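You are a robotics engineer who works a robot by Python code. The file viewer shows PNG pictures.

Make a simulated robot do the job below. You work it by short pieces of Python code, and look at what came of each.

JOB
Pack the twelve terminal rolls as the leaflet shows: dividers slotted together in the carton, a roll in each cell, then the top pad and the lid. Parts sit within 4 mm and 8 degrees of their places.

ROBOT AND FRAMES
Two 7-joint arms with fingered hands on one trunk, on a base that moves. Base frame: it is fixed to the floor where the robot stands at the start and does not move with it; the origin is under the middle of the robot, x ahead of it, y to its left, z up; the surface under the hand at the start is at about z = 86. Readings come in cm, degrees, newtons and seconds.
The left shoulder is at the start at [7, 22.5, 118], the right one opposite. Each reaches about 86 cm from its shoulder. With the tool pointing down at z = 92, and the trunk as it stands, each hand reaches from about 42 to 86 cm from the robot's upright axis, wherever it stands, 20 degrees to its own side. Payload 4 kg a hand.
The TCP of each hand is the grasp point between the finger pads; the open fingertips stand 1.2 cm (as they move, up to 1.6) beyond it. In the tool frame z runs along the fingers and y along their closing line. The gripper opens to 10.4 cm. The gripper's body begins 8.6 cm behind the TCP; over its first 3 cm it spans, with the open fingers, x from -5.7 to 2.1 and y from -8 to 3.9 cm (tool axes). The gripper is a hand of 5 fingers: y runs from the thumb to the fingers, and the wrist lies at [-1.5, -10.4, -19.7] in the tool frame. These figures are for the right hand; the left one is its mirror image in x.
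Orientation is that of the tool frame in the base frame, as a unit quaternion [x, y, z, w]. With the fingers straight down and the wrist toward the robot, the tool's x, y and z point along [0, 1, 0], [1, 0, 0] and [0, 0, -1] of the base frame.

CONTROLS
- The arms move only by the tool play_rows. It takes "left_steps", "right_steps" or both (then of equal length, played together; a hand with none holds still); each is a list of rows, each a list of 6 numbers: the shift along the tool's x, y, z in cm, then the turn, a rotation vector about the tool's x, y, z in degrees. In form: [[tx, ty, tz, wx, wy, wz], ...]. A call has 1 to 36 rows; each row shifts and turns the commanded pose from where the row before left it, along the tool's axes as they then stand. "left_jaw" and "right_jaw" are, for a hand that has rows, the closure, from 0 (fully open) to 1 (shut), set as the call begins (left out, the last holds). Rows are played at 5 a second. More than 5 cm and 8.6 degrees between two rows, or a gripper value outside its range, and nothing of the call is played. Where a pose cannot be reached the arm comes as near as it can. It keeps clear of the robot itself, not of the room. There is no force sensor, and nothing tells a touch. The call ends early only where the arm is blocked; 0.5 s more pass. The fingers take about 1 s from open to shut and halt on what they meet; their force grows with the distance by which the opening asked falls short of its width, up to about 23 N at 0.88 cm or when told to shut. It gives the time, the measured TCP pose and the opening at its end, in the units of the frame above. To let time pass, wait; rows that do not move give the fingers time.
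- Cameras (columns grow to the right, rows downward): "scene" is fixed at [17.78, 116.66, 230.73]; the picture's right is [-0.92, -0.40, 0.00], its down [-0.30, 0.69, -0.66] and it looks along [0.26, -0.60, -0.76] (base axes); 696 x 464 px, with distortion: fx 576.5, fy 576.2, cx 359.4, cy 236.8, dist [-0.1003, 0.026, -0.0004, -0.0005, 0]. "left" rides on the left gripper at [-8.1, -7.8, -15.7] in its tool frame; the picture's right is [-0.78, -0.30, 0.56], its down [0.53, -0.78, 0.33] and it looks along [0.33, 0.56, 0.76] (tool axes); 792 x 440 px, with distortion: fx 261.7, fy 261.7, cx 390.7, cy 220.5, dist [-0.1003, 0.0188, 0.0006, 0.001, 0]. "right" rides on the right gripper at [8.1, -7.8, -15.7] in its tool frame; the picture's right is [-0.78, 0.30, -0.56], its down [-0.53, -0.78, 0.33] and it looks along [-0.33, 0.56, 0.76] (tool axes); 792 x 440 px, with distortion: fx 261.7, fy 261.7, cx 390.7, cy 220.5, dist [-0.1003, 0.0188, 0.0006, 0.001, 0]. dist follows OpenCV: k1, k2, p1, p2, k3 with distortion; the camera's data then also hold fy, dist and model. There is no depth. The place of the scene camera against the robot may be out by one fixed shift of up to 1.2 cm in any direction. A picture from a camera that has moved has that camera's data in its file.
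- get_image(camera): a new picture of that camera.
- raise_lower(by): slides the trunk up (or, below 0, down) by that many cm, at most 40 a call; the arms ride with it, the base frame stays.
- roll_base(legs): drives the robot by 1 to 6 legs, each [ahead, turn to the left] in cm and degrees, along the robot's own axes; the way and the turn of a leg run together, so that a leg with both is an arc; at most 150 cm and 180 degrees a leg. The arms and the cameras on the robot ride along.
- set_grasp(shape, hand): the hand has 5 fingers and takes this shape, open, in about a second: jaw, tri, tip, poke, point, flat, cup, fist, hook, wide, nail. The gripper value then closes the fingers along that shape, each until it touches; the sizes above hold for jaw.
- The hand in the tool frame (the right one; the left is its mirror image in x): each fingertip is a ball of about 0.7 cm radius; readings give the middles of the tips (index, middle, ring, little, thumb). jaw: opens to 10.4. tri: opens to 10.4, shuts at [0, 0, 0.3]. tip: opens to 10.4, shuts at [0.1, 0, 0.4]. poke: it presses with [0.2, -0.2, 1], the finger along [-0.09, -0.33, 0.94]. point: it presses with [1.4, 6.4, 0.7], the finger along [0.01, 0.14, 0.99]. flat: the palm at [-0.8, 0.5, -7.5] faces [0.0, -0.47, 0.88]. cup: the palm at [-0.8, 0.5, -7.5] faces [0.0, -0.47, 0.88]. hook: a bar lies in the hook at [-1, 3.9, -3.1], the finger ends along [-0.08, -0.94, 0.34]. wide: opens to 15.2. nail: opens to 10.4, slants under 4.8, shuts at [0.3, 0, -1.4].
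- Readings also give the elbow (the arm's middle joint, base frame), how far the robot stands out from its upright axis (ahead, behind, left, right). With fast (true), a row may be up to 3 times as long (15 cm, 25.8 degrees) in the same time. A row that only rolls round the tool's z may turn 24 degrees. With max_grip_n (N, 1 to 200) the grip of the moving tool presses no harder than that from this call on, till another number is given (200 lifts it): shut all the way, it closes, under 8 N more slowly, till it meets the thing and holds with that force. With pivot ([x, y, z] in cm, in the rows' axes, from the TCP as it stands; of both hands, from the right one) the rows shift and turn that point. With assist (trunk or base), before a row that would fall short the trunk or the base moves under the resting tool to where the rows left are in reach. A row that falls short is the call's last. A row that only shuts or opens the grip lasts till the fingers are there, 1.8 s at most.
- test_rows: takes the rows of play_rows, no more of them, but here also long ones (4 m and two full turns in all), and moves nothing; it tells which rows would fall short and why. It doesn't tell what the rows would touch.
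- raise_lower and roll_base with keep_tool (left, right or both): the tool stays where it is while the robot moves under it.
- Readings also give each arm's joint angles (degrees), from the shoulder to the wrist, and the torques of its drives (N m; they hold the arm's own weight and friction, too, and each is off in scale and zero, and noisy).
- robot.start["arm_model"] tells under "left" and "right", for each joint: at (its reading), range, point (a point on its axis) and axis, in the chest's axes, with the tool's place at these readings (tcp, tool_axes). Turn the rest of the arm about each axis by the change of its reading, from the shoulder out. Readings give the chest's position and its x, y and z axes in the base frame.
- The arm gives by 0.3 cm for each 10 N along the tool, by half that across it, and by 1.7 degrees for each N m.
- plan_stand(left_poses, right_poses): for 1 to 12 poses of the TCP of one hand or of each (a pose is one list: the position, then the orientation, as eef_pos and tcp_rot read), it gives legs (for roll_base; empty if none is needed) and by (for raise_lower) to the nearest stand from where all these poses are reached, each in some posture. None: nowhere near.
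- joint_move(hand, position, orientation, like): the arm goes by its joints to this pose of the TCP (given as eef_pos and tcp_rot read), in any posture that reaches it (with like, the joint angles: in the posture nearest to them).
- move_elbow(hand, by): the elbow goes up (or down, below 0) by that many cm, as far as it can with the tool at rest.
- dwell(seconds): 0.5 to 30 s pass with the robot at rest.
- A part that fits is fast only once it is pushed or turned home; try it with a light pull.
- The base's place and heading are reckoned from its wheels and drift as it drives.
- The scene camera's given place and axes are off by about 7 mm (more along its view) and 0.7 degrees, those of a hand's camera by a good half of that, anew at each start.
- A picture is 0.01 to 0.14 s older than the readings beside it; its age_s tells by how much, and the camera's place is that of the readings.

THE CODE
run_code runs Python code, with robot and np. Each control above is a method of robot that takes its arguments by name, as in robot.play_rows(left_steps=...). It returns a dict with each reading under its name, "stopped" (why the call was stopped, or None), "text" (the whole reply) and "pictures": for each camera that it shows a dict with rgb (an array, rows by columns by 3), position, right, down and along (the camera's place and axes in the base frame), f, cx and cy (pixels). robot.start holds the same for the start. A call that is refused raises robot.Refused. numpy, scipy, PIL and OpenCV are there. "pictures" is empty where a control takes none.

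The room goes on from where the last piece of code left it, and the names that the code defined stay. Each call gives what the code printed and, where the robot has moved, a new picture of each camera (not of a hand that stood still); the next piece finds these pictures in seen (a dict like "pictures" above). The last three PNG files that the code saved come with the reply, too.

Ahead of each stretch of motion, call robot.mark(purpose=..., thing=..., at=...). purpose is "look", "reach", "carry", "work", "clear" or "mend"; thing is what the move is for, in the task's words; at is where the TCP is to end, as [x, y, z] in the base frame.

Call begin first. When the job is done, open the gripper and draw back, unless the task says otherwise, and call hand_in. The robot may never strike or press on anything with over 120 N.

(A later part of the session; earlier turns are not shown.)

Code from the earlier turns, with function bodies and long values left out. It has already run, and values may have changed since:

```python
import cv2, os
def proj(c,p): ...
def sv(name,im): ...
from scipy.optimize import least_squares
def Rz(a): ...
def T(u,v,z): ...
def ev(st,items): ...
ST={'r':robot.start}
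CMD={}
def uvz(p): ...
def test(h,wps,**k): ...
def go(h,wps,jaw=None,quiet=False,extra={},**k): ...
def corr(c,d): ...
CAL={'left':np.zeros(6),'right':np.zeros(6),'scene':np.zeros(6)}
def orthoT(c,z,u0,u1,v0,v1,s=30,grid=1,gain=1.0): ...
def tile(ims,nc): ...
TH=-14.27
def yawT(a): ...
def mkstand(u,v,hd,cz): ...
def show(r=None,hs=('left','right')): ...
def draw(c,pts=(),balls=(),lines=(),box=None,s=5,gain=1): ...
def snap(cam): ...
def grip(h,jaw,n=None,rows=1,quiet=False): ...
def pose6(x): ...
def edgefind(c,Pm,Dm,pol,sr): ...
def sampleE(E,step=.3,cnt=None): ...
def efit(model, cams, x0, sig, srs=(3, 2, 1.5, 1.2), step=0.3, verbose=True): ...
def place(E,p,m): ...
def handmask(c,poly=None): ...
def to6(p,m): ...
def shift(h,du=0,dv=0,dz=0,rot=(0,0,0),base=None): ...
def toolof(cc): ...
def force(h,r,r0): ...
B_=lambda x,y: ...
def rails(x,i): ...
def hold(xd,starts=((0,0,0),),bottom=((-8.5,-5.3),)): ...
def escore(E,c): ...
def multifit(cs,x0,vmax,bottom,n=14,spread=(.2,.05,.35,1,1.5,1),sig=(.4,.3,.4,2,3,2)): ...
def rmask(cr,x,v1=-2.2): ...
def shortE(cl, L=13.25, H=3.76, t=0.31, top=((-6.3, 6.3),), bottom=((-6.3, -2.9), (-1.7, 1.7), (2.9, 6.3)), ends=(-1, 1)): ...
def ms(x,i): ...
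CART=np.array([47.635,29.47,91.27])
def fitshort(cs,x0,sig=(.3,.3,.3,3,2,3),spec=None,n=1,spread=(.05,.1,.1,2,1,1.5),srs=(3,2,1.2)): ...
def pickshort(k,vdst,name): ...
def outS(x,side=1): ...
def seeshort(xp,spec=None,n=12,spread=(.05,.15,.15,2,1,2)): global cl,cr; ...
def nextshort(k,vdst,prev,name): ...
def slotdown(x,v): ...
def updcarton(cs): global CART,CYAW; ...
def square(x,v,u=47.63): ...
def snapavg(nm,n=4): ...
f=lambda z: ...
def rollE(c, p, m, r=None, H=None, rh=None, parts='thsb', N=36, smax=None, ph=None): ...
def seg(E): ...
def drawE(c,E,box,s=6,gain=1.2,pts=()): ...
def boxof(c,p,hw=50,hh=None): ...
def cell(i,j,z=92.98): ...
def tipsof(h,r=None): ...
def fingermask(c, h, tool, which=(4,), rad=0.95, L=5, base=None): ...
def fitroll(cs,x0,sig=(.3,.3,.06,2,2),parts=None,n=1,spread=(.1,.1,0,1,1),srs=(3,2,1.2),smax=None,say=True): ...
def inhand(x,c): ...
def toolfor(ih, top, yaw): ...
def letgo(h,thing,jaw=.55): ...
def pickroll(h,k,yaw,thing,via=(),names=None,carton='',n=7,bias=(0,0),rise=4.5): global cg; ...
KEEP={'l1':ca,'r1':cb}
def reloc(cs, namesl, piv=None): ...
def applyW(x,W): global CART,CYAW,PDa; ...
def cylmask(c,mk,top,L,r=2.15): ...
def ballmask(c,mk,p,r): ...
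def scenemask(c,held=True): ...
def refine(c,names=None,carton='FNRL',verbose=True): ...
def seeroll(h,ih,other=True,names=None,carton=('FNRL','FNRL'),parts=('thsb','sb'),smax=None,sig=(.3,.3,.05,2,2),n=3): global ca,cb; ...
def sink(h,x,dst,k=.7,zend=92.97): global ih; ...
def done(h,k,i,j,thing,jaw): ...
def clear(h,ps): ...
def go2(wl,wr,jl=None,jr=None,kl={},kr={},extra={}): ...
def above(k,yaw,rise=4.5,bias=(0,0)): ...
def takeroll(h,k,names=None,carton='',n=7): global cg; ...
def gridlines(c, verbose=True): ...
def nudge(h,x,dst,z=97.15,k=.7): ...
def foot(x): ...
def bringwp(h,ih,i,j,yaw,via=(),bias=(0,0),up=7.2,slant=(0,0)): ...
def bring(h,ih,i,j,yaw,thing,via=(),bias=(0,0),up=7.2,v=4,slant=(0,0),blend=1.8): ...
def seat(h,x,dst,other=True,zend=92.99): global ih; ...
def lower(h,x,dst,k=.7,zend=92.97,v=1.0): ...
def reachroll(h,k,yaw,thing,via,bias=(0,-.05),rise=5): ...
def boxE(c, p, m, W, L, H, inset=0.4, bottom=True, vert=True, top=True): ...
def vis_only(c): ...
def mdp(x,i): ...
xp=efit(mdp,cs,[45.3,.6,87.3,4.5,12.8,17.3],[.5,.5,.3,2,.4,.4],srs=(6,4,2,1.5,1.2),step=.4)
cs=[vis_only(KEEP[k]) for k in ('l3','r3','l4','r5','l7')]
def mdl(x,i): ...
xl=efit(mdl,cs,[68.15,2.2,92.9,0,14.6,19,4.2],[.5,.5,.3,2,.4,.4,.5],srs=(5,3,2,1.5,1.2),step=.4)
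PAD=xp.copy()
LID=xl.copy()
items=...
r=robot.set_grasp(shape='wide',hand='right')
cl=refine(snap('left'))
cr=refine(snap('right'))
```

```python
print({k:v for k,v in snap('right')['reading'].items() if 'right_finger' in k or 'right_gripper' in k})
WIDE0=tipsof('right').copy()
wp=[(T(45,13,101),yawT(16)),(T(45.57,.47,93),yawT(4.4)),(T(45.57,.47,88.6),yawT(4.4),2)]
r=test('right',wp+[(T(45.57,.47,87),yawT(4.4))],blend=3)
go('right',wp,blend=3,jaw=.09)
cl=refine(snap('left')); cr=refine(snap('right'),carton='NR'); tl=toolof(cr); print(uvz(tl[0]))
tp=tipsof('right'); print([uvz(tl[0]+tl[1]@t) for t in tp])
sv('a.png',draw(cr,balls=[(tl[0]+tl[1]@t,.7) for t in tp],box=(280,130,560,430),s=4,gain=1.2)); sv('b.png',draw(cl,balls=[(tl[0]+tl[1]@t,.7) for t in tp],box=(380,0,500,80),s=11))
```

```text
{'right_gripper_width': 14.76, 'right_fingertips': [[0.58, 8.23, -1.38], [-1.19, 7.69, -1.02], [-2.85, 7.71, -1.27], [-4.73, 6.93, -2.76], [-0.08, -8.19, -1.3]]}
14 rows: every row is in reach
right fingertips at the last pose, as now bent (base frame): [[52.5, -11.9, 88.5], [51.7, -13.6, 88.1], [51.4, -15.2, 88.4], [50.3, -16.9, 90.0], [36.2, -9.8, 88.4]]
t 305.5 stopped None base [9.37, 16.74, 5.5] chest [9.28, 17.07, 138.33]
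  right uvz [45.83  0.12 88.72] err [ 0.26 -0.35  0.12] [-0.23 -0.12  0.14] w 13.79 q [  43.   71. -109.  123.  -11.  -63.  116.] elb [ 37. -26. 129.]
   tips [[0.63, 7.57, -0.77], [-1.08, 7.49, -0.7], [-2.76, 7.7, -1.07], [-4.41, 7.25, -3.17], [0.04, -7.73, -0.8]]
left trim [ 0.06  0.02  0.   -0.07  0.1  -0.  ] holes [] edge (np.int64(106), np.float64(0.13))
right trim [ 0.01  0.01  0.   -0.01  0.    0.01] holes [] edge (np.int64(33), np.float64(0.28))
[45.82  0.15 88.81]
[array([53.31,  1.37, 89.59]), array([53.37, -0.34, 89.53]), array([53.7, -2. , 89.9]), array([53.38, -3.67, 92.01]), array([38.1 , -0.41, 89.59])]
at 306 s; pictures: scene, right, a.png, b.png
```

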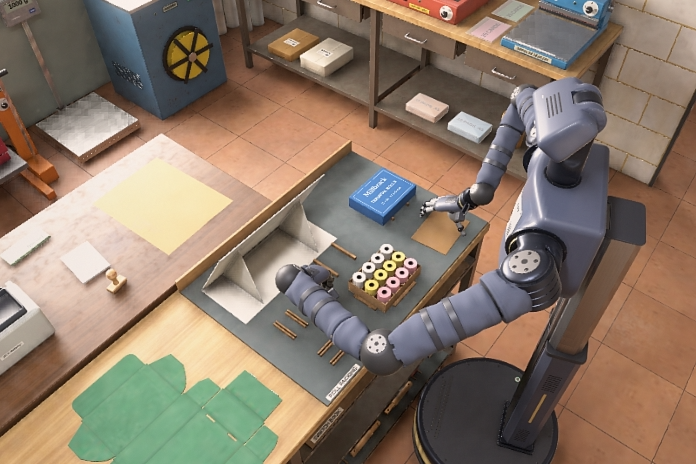

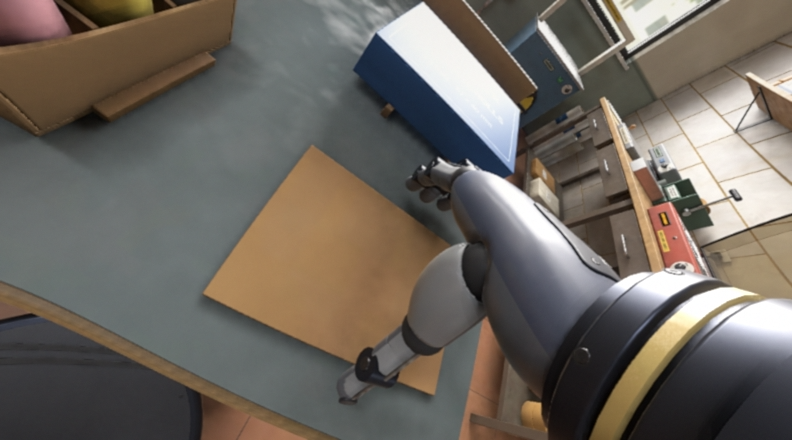

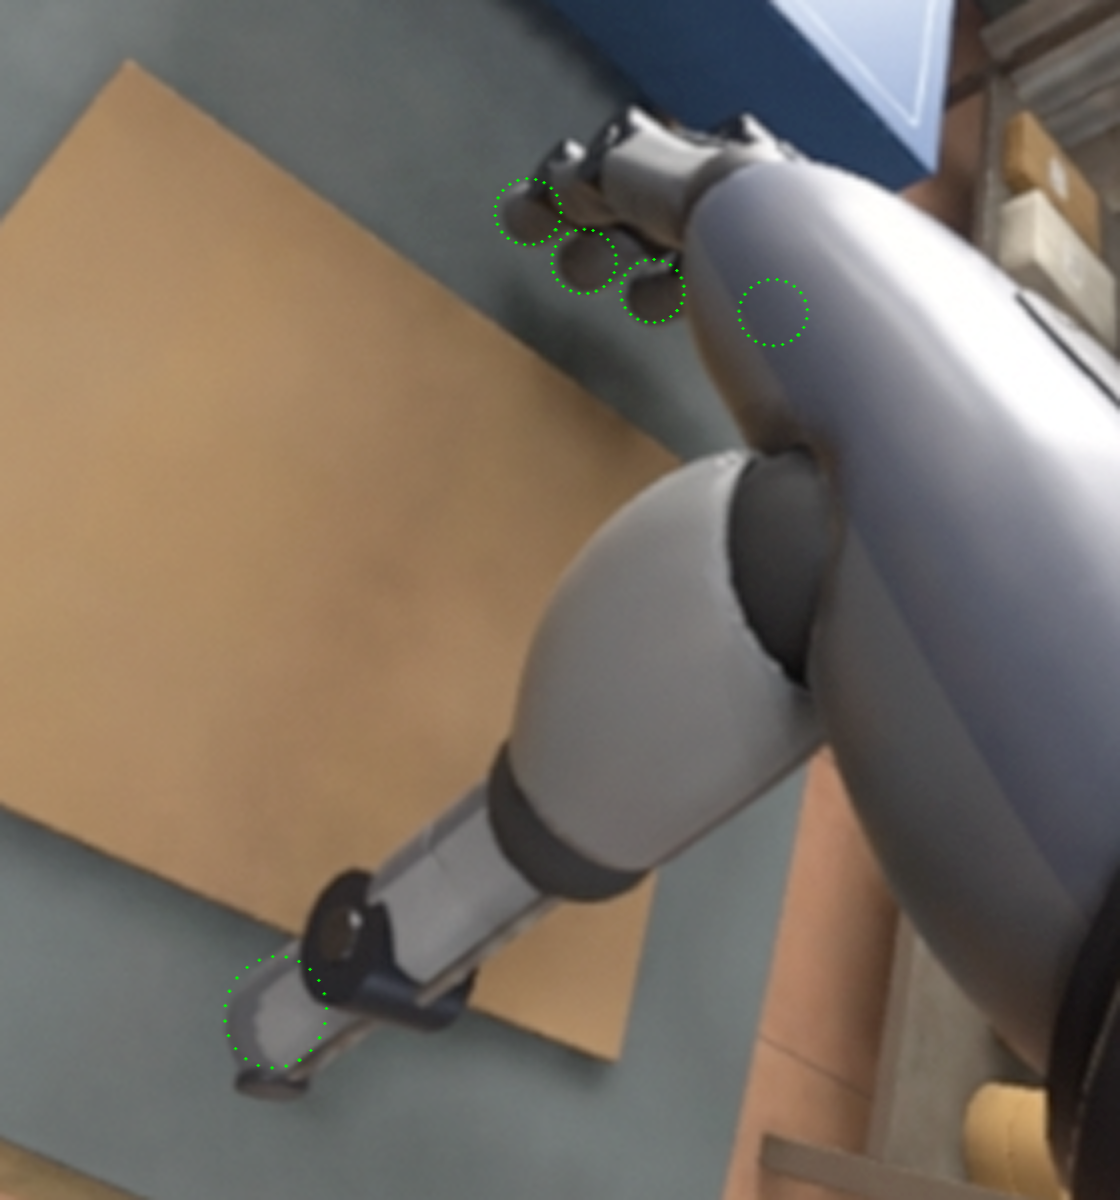

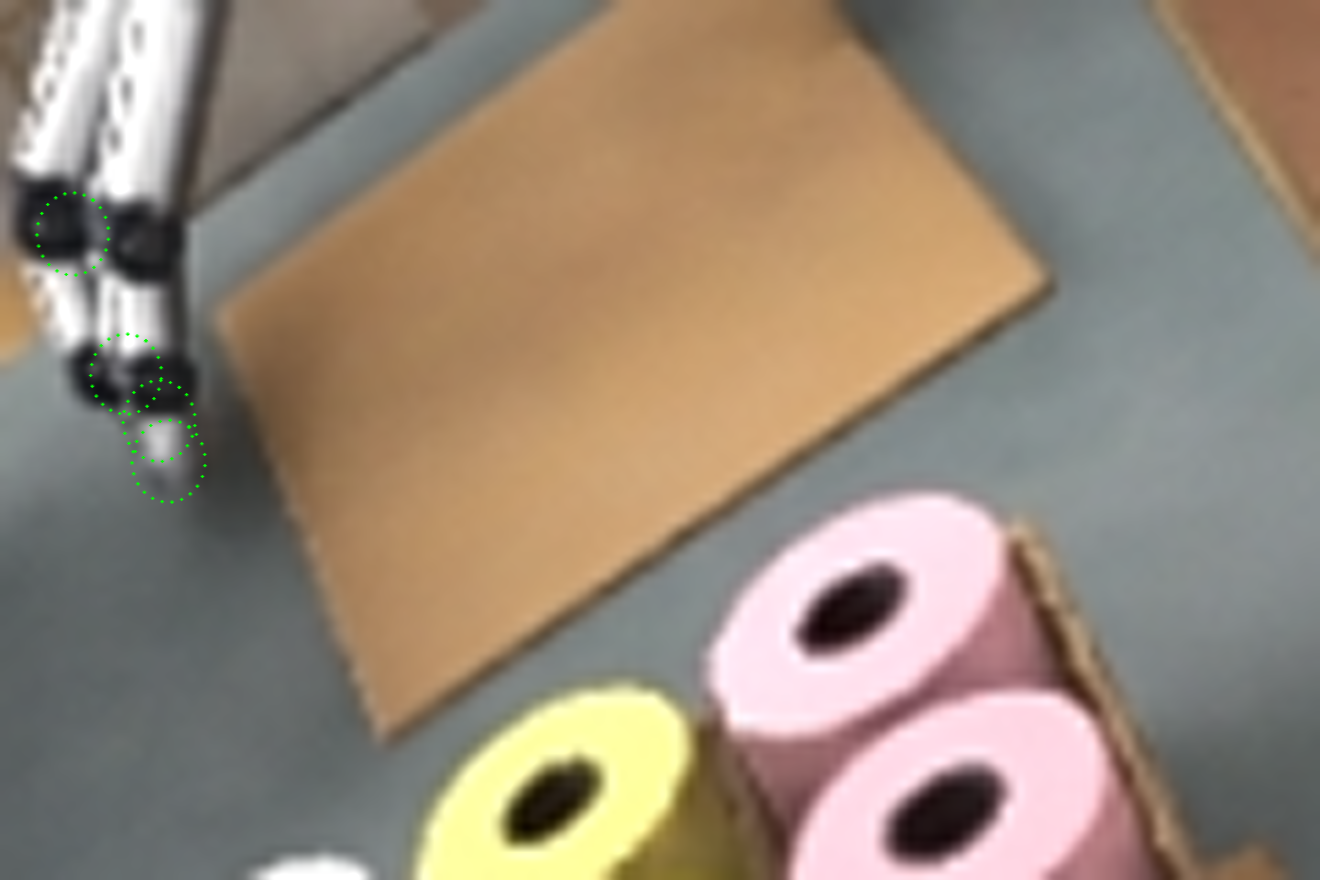

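```python
def padE(c,x):
    p,m=pose6(x); return [e+((p-(e[0]+e[1])/2)/np.linalg.norm(p-(e[0]+e[1])/2),) for e in boxE(c,p,m,12.89,17.51,.3,bottom=False,vert=False)]
LW,LL,LH=14.56,19.04,4.38
def lidE(c,x,**k):
    p,m=pose6(x); return boxE(c,p,m,LW,LL,LH,**k)
def widemask(c,mk=None):
    # the right hand, opened wide, in its own camera
    mk=np.zeros((440,792),np.uint8)
    cv2.fillPoly(mk,[np.array([(792,290),(690,262),(612,272),(520,178),(470,152),(425,150),(398,180),(410,205),(452,222),(455,240),(425,255),(402,290),(396,325),(352,345),(328,385),(338,412),(400,392),(440,355),(488,322),(545,395),(545,440),(792,440)])],1)
    c['mask']=mk; return c
def refineE(c,Efun,prior=(.1,.15),srs=(3,2,1.3),verbose=True,mask=None):
    c0=corr(c,CAL[c['name']]); (mask or (widemask if c['name']=='right' else scenemask))(c0)
    E=Efun(c0); d=np.zeros(6); sg=np.array([prior[0]]*3+[prior[1]]*3); Pm,Dm,Pl,cn=sampleE(E,.4)
    for sr in srs:
        q,n,ok,m=edgefind(corr(c0,d),Pm,Dm,Pl,sr)
        f=lambda y:np.concatenate([y/2]*4+[((proj(corr(c0,y*sg),Pm)-q)*n).sum(1)[ok]/.6])
        d=least_squares(f,d/sg,loss='cauchy').x*sg
    cc=corr(c0,d); cc['trim']=d
    if verbose: print(c['name'],'trim',d,'edges',ok.sum(),np.median(np.abs(((proj(cc,Pm)-q)*n).sum(1)[ok])).round(2))
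    return cc
XP=np.r_[PAD[:3],0,0,PAD[3]]; XL=np.r_[LID[:3],0,0,LID[3]]
cr=refineE(snap('right'),lambda c:padE(c,XP)+lidE(c,XL)); tl=toolof(cr); print('tool',uvz(tl[0]),to6(tl[0],tl[1]@yawT(0).T@Rz(TH)))
cr2=refineE(snap('right'),lambda c:padE(c,XP)); print('tool (pad only)',uvz(toolof(cr2)[0]))
sv('a.png',draw(cr,lines=seg(padE(cr,XP)+lidE(cr,XL)),box=(180,0,560,420),s=3,gain=1.2))
```

```text
right trim [-0.09  0.04 -0.06 -0.16 -0.02 -0.1 ] edges 290 0.11
tool [45.68  0.2  88.78] [45.68  0.2  88.78 -0.25  0.02  4.49]
right trim [-0.07 -0.01 -0.05 -0.28 -0.1  -0.24] edges 101 0.07
tool (pad only) [45.69  0.2  88.78]
at 306 s; pictures: a.png
```

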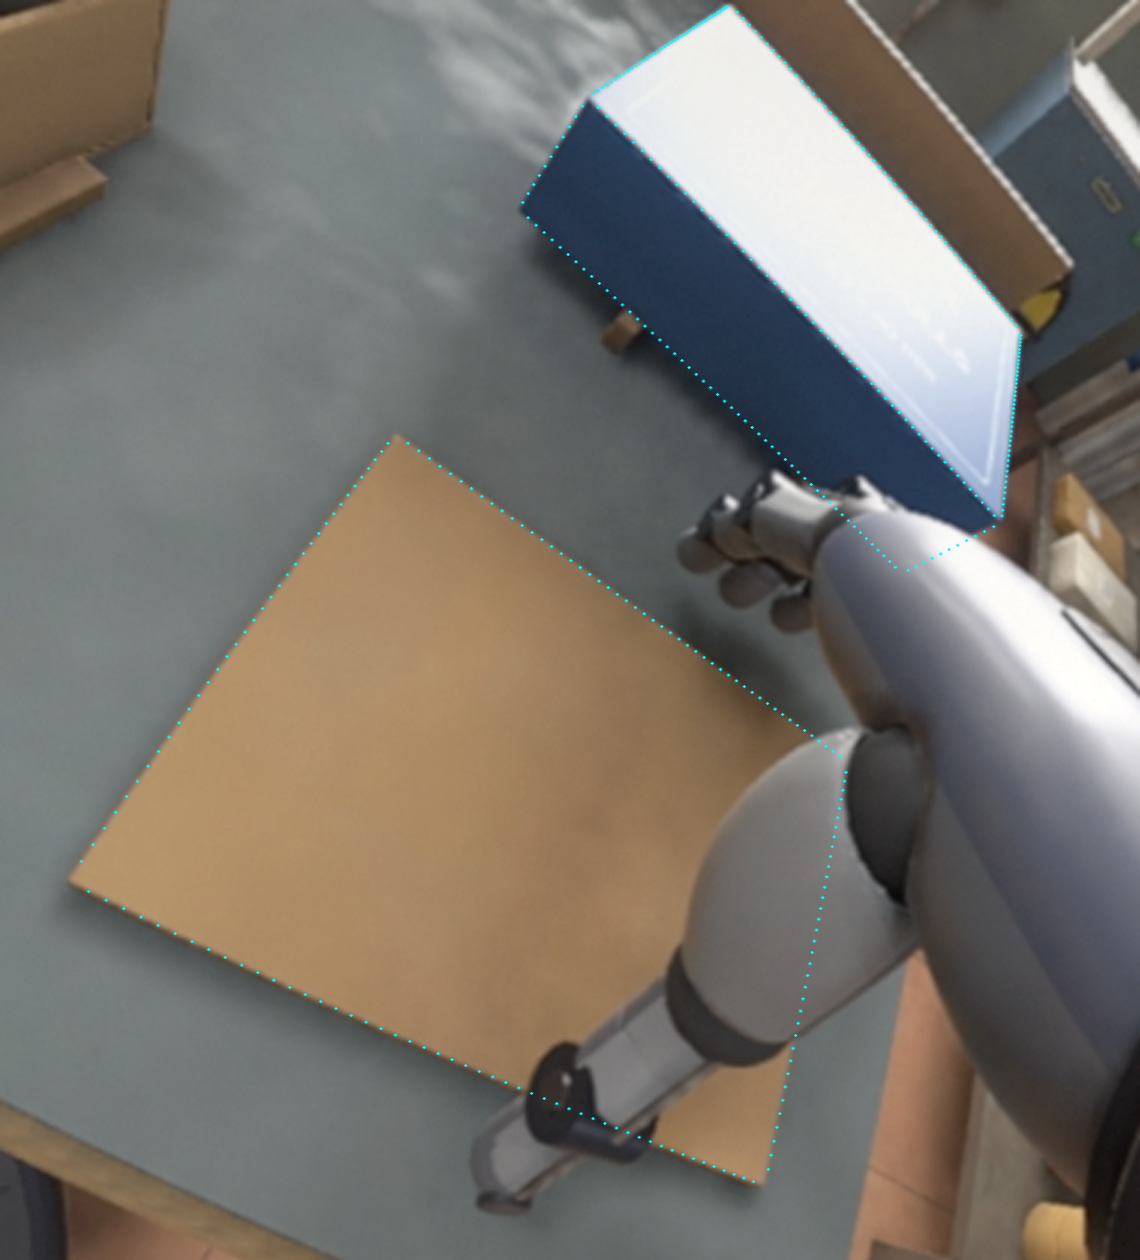

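```python
go('right',[shift('right',-.03,.42,-1.45,rot=(.2,0,0))],v=.7,quiet=True)
cr=refineE(snap('right'),lambda c:padE(c,XP)+lidE(c,XL)); tl=toolof(cr); print('tool',to6(tl[0],tl[1]@yawT(0).T@Rz(TH))); print([uvz(tl[0]+tl[1]@t) for t in tipsof('right')])
dz=87.33-uvz(tl[0])[2]
if abs(dz)>.09:
    go('right',[shift('right',0,0,dz)],n=1,quiet=True)
    cr=refineE(snap('right'),lambda c:padE(c,XP)+lidE(c,XL)); tl=toolof(cr); print('tool',to6(tl[0],tl[1]@yawT(0).T@Rz(TH)))
r0=ST['r']
grip('right',.3,7); print('F',force('right',ST['r'],r0))
cg=refineE(snap('right'),lambda c:lidE(c,XL)+padE(c,XP)); tl=toolof(cg); print('tool',to6(tl[0],tl[1]@yawT(0).T@Rz(TH))); print([uvz(tl[0]+tl[1]@t) for t in tipsof('right')])
sv('a.png',draw(cg,lines=seg(padE(cg,XP)),box=(180,110,500,420),s=4,gain=1.2)); sv('b.png',draw(snap('left'),box=(380,0,500,80),s=11))
```

```text
right trim [ 0.02 -0.05 -0.11 -0.1   0.01 -0.04] edges 276 0.11
tool [45.8   0.62 87.38 -0.27 -0.01  4.51]
[array([53.29,  1.84, 88.15]), array([53.35,  0.13, 88.08]), array([53.69, -1.52, 88.46]), array([53.37, -3.19, 90.57]), array([38.09,  0.05, 88.18])]
t 308.2 stopped None base [9.37, 16.74, 5.5] chest [9.19, 17.19, 138.36]
  right uvz [46.16  0.76 87.66] err [ 0.62 -0.13  0.51] [-0.34 -1.17  0.05] w 11.19 q [  43.   68. -110.  121.  -13.  -63.  118.] elb [ 38. -25. 128.]
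   tips [[0.53, 6.05, 0.12], [-1.06, 6.16, 0.23], [-2.72, 5.47, 0.04], [-4.28, 5.33, -1.69], [0.02, -6.43, -0.27]]
F [4.32 0.92 8.41]
right trim [ 0.02 -0.12 -0.05 -0.19  0.02 -0.14] edges 287 0.14
tool [46.2   0.69 87.8  -0.35 -1.01  4.44]
[array([52.19,  1.69, 87.78]), array([52.43,  0.11, 87.68]), array([51.86, -1.6 , 87.87]), array([51.81, -3.15, 89.61]), array([39.78,  0.22, 87.95])]
at 308 s; pictures: scene, right, a.png, b.png
```

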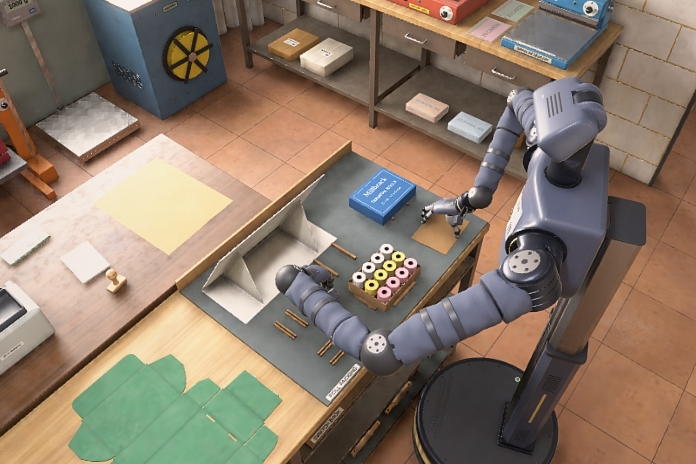

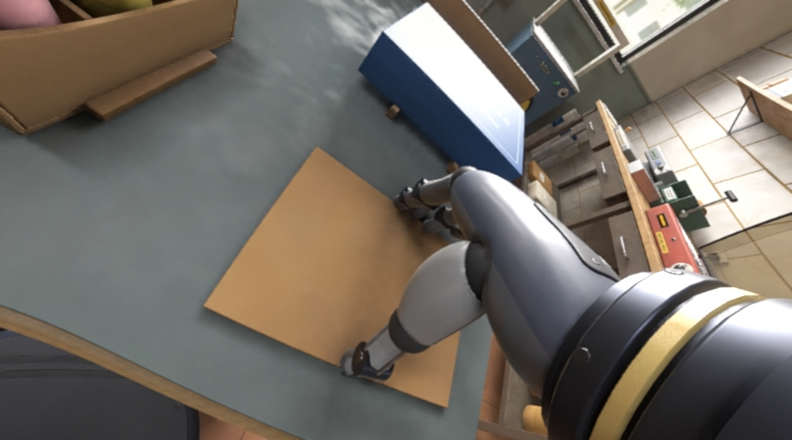

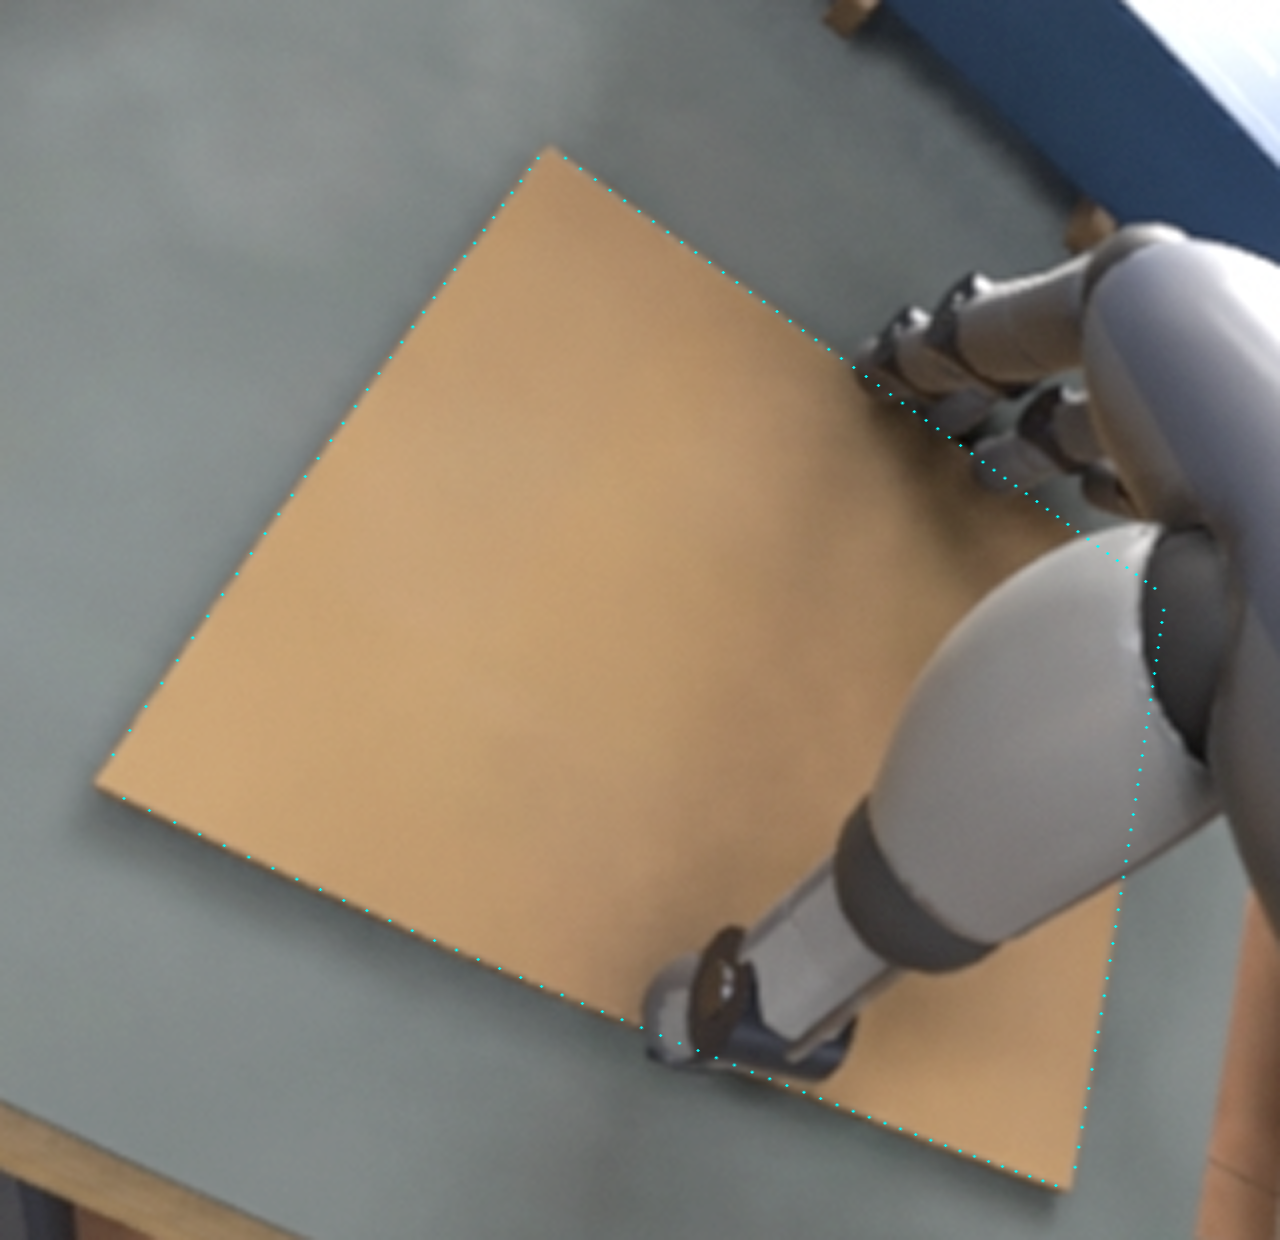

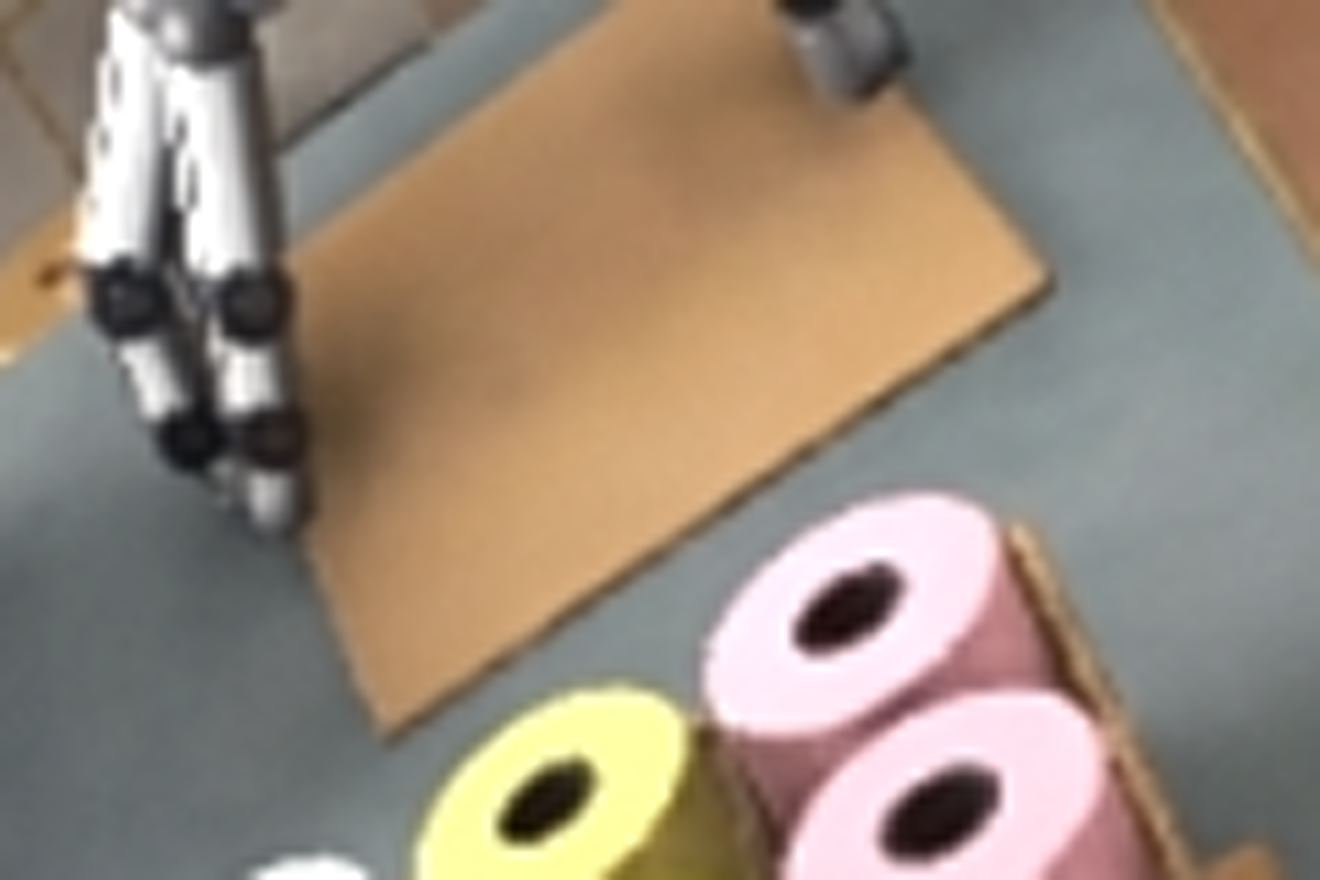

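```python
robot.mark(purpose='mend',thing='top pad',at=T(45.67,.62,87.1).tolist())
go('right',[shift('right',-.12,0,.9)],jaw=.14,v=.45,quiet=True); show(hs=('right',))
def seetool(lid=True):
    c=refineE(snap('right'),lambda c:(lidE(c,XL) if lid else [])+padE(c,XP),verbose=False); tl=toolof(c); print('tool',to6(tl[0],tl[1]@yawT(0).T@Rz(TH)))
    p,m=pose6(XP); print(' tips in pad frame',[(m.T@(tl[0]+tl[1]@t-p)+[0,0,XP[2]]).round(2).tolist() for t in tipsof('right')]); return c,tl
c1=refineE(snap('right'),lambda c:lidE(c,XL),prior=(.06,.1))
xp2=efit(lambda x,i:padE(c1,np.r_[x[0],x[1],XP[2],0,0,x[2]]),[c1],[XP[0],XP[1],XP[5]],[.3,.3,1])
cr,tl=seetool()
```

```text
t 309.5 stopped None base [9.37, 16.74, 5.5] chest [9.21, 17.12, 138.36]
  right uvz [45.59  0.54 88.21] err [ 0.17 -0.35  0.16] [-0.43 -0.12  0.05] w 13.09 q [  43.   69. -110.  122.  -12.  -63.  117.] elb [ 37. -25. 128.]
   tips [[0.6, 7.25, -0.44], [-1.11, 7.23, -0.42], [-2.81, 7.29, -0.8], [-4.37, 6.95, -2.89], [0.06, -7.22, -0.74]]
right trim [-0.03 -0.05 -0.09 -0.08 -0.05 -0.02] edges 189 0.06
 x [45.57, 0.38, 3.94] 
 sd [0.0, 0.0, 0.04] n 136 med px 0.17 inl 1.00
tool [45.54  0.7  88.34 -0.26  0.01  4.32]
 tips in pad frame [[7.24, 0.82, 88.78], [7.22, -0.89, 88.76], [7.28, -2.58, 89.15], [6.93, -4.13, 91.25], [-7.23, 0.3, 89.08]]
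at 310 s; pictures: scene, right
```

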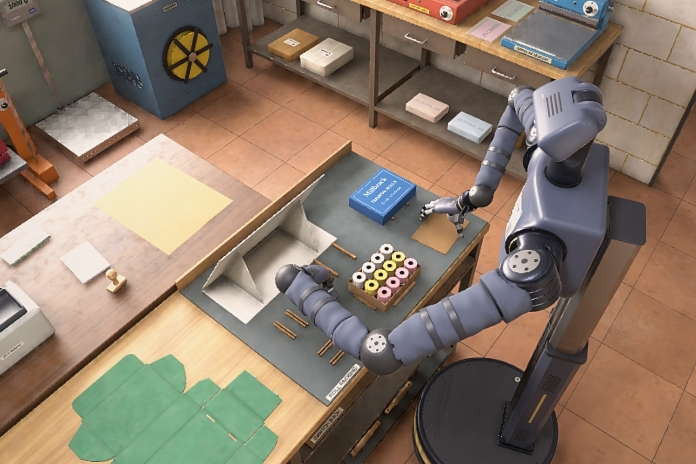

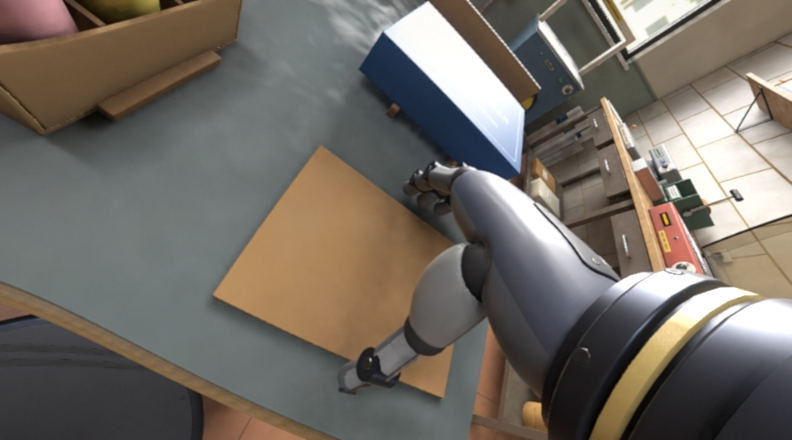

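```python
XP=np.r_[xp2[0],xp2[1],XP[2],0,0,xp2[2]]
go('right',[shift('right',-.04,-.05,-1.05,rot=(0,-1.05,-.3))],v=.5,quiet=True)
cr,tl=seetool()
p,m=pose6(XP); q=np.array([m.T@(tl[0]+tl[1]@t-p)+[0,0,XP[2]] for t in tipsof('right')])
du=-(q[:2,0].mean()+q[4,0])/2; dz=87.5-(q[:2,2].mean()+q[4,2])/2; print(du,dz)
r0=ST['r']
go('right',[shift('right',du,0,dz)],v=.25,quiet=True); print('F',force('right',ST['r'],r0))
cr,tl=seetool()
sv('a.png',draw(cr,lines=seg(padE(cr,XP)),box=(300,140,480,420),s=5,gain=1.2))
```

```text
tool [45.42  0.58 87.28 -0.11 -0.94  4.16]
 tips in pad frame [[7.11, 0.84, 87.84], [7.1, -0.87, 87.82], [7.16, -2.57, 88.21], [6.79, -4.13, 90.3], [-7.36, 0.24, 87.91]]
0.12589276277235184 -0.3700795505994421
F [-2.74 -0.66  6.64]
tool [45.49  0.6  87.08 -0.15 -1.06  4.15]
 tips in pad frame [[7.18, 0.85, 87.65], [7.15, -0.83, 87.72], [7.22, -2.55, 88.03], [6.85, -4.11, 90.11], [-7.29, 0.26, 87.69]]
at 311 s; pictures: scene, right, a.png
```

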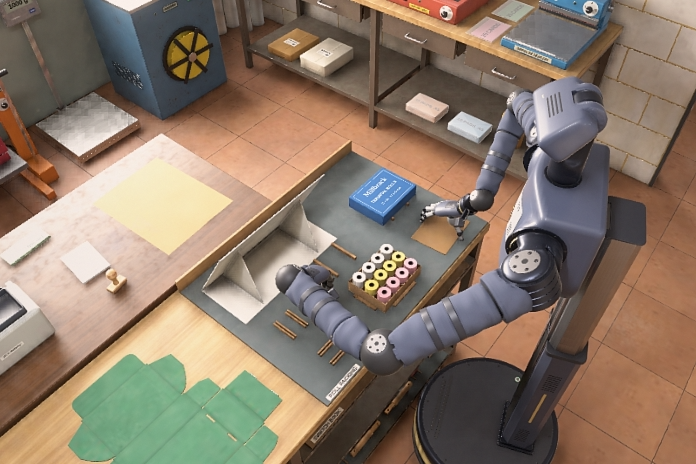

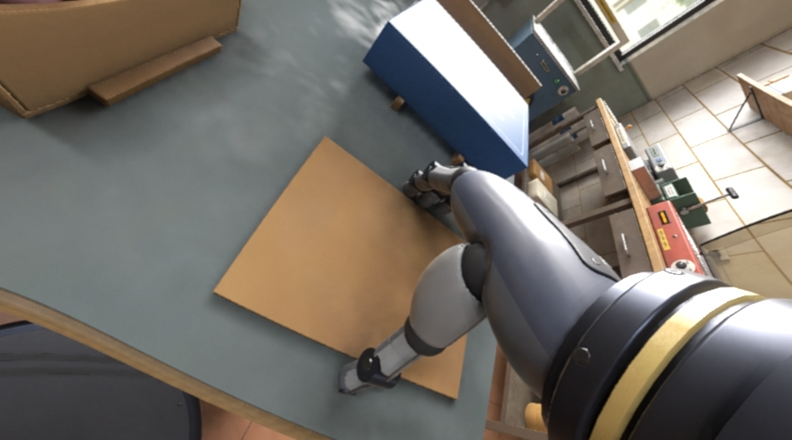

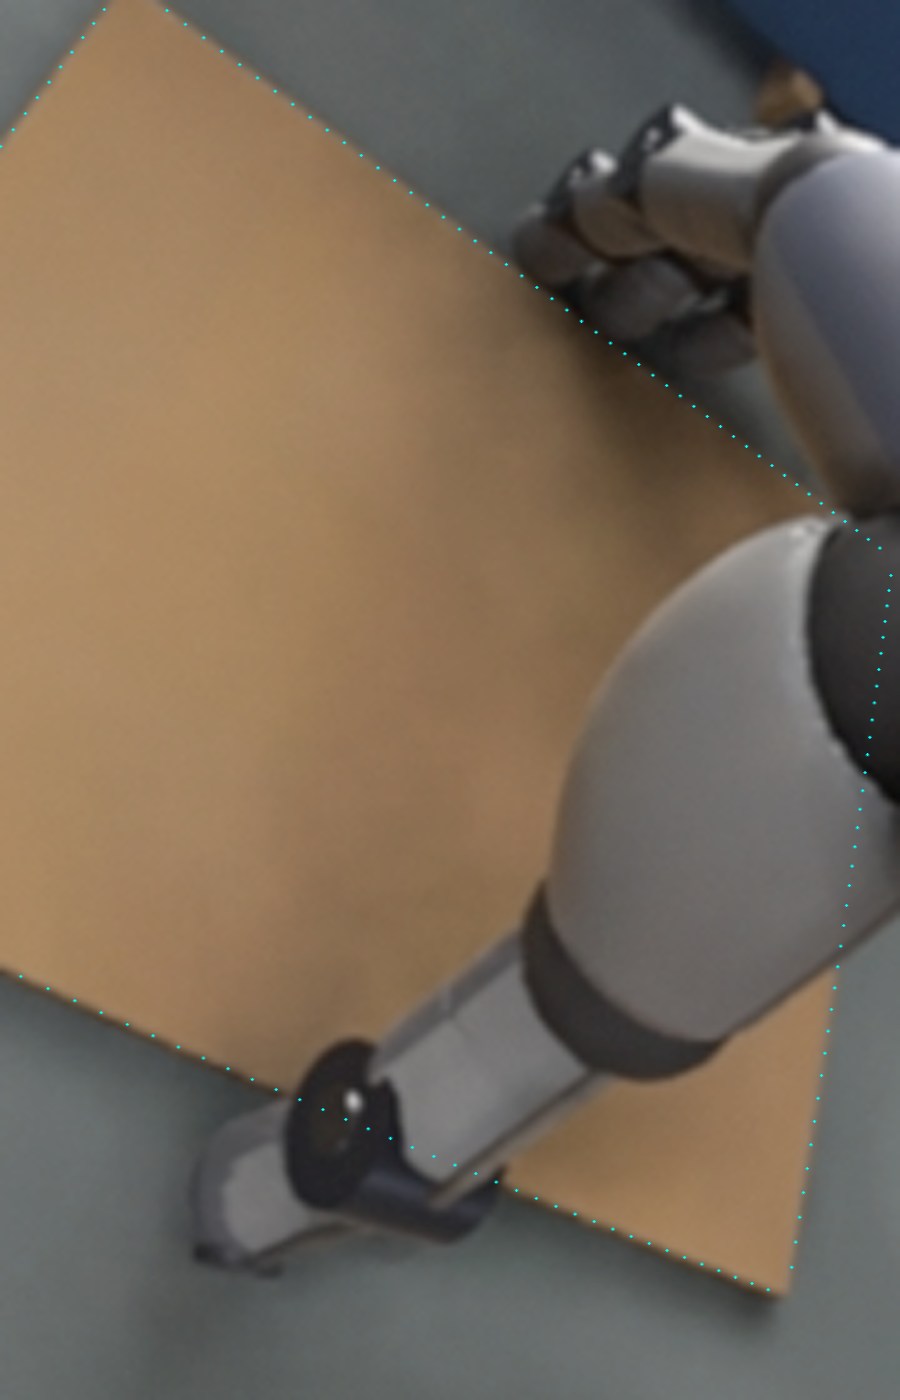

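```python
r1=ST['r']
grip('right',.2,6,rows=2); print('F',force('right',ST['r'],r0))
cr,tl=seetool()
c1=refineE(snap('right'),lambda c:lidE(c,XL),prior=(.06,.1))
xp2=efit(lambda x,i:padE(c1,np.r_[x[0],x[1],XP[2],0,0,x[2]]),[c1],[XP[0],XP[1],XP[5]],[.3,.3,1])
sv('a.png',draw(cr,lines=seg(padE(cr,XP)),box=(300,140,480,420),s=5,gain=1.2))
```

```text
t 312.5 stopped None base [9.37, 16.74, 5.5] chest [9.25, 17.29, 138.41]
  right uvz [45.44  0.69 87.11] err [-0.06 -0.15  0.48] [-0.39  0.2   0.03] w 12.69 q [  42.   68. -110.  120.  -14.  -64.  119.] elb [ 38. -25. 127.]
   tips [[0.54, 6.8, -0.41], [-1.2, 7.07, -0.38], [-2.68, 6.81, -0.38], [-4.23, 5.99, -2.14], [-0.01, -6.97, -0.45]]
F [-2.92 -0.71  7.67]
tool [45.5   0.69 87.2  -0.16 -0.75  4.11]
 tips in pad frame [[6.74, 0.87, 87.69], [7.02, -0.87, 87.67], [6.76, -2.35, 87.67], [5.93, -3.89, 89.43], [-7.02, 0.28, 87.56]]
right trim [ 0.01 -0.05 -0.09 -0.07 -0.05  0.04] edges 179 0.09
 x [45.28, 0.38, 4.17] 
 sd [0.0, 0.0, 0.03] n 134 med px 0.14 inl 0.99
at 313 s; pictures: scene, right, a.png
```

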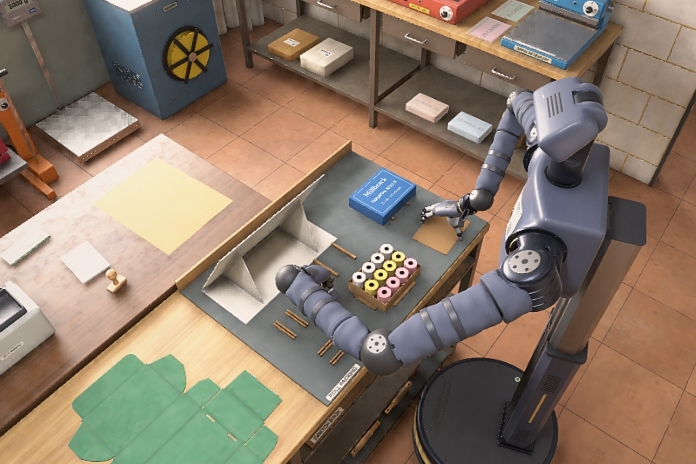

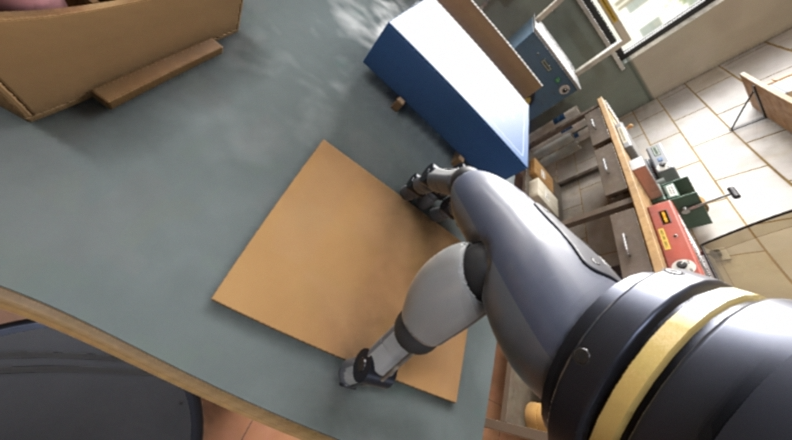

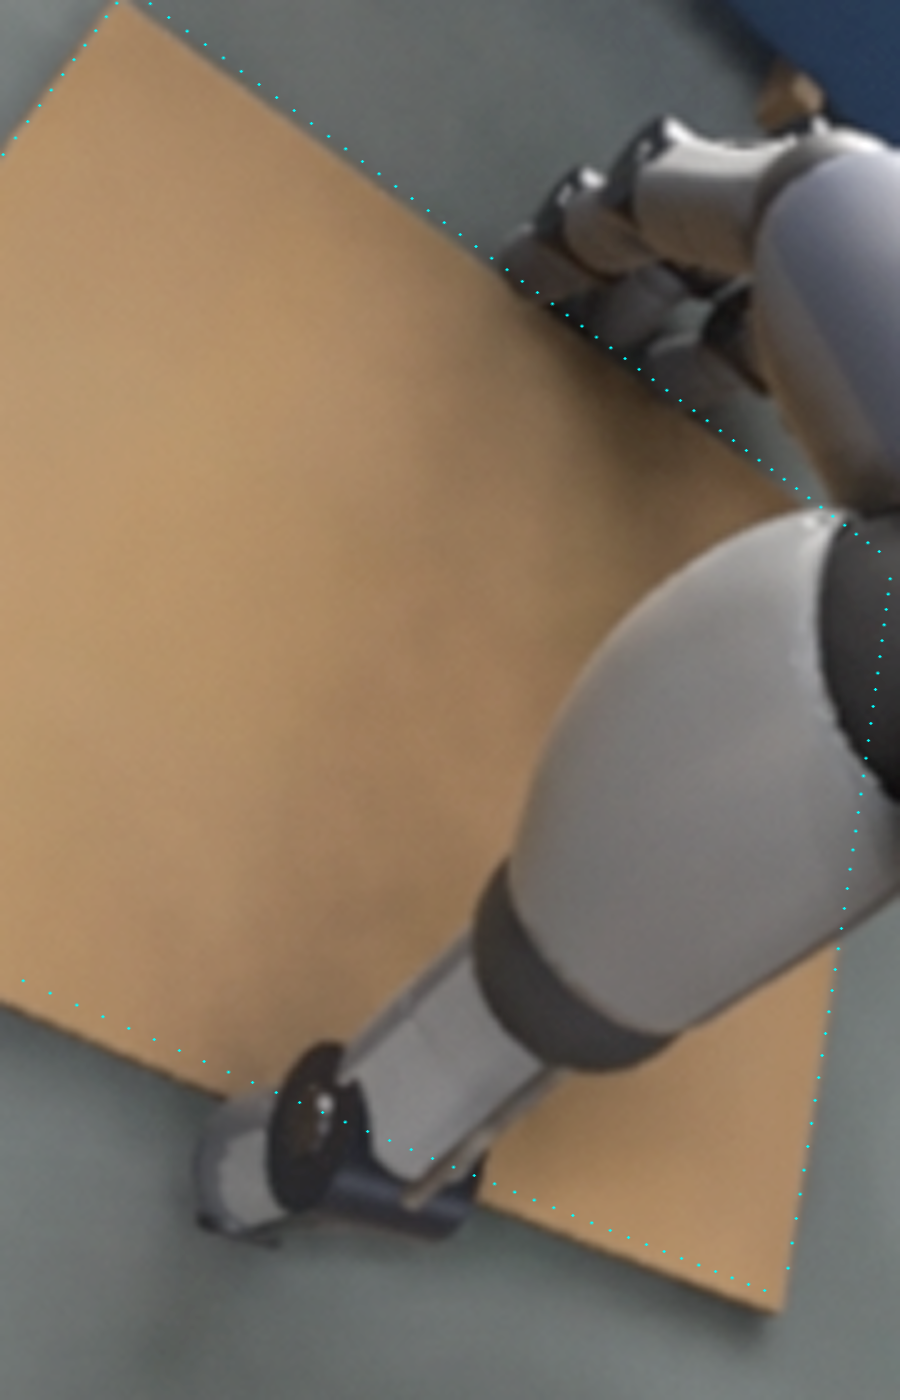

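```python
robot.mark(purpose='carry',thing='top pad',at=T(CART[0],CART[1],93).tolist())
XP=np.r_[xp2[0],xp2[1],XP[2],0,0,xp2[2]]
go('right',[shift('right',0,0,1.3)],v=.35)
def seepad(x0,sig=(.3,.3,.5,2,2,1),ref=None,left=True,n=1):
    global ca,cb
    ca=refineE(snap('right'),ref or (lambda c:lidE(c,XL)),prior=(.06,.1),verbose=False); cs=[ca]
    if left:
        cb=refine(snap('left'),verbose=False); cs.append(cb); cb['mask']=handmask(dict(cb))['mask']
    best=None
    for k,dz in enumerate(np.linspace(0,1,n) if n>1 else [0]):
        xs=np.array(x0,float); xs[2]+=dz
        x=efit(lambda x,i:padE(cs[i],x),cs,xs,sig,srs=(5,3,2,1.2),step=.4,verbose=False); s=sum(escore(padE(c,x),c) for c in cs)
        if best is None or s>best[0]: best=(s,x)
    x=best[1]; tl=toolof(ca); p,m=pose6(x); print('pad',x.round(2).tolist(),'score',round(best[0]),'tool',uvz(tl[0]))
    print(' tips in pad frame',[(m.T@(tl[0]+tl[1]@t-p)).round(2).tolist() for t in tipsof('right')],'in tool',(tl[1].T@(p-tl[0])).round(2))
    sv('a.png',draw(ca,lines=seg(padE(ca,x)),box=(180,110,500,420),s=3,gain=1.2))
    if left: sv('b.png',draw(cb,lines=seg(padE(cb,x)),box=boxof(cb,p,80,60),s=8))
    return x
x=seepad(XP,n=3)
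```

```text
t 313.9 stopped None base [9.37, 16.74, 5.5] chest [9.32, 17.2, 138.49]
  right uvz [45.63  0.46 88.16] err [ 0.13 -0.38  0.23] [-0.14  0.16  0.19] w 12.34 q [  42.   69. -110.  122.  -13.  -64.  118.] elb [ 37. -25. 128.]
   tips [[0.59, 6.72, -0.34], [-1.15, 6.82, -0.06], [-2.68, 6.85, -0.43], [-4.37, 6.33, -2.41], [-0.01, -6.8, -0.32]]
pad [46.02, 0.34, 87.35, 0.04, -0.25, 4.27] score 3244 tool [45.58  0.5  88.11]
 tips in pad frame [[6.3, 0.77, 1.17], [6.4, -0.97, 0.89], [6.42, -2.5, 1.26], [5.88, -4.18, 3.24], [-7.22, 0.19, 1.0]] in tool [-0.19  0.41  0.76]
at 314 s; pictures: scene, right, a.png, b.png
```

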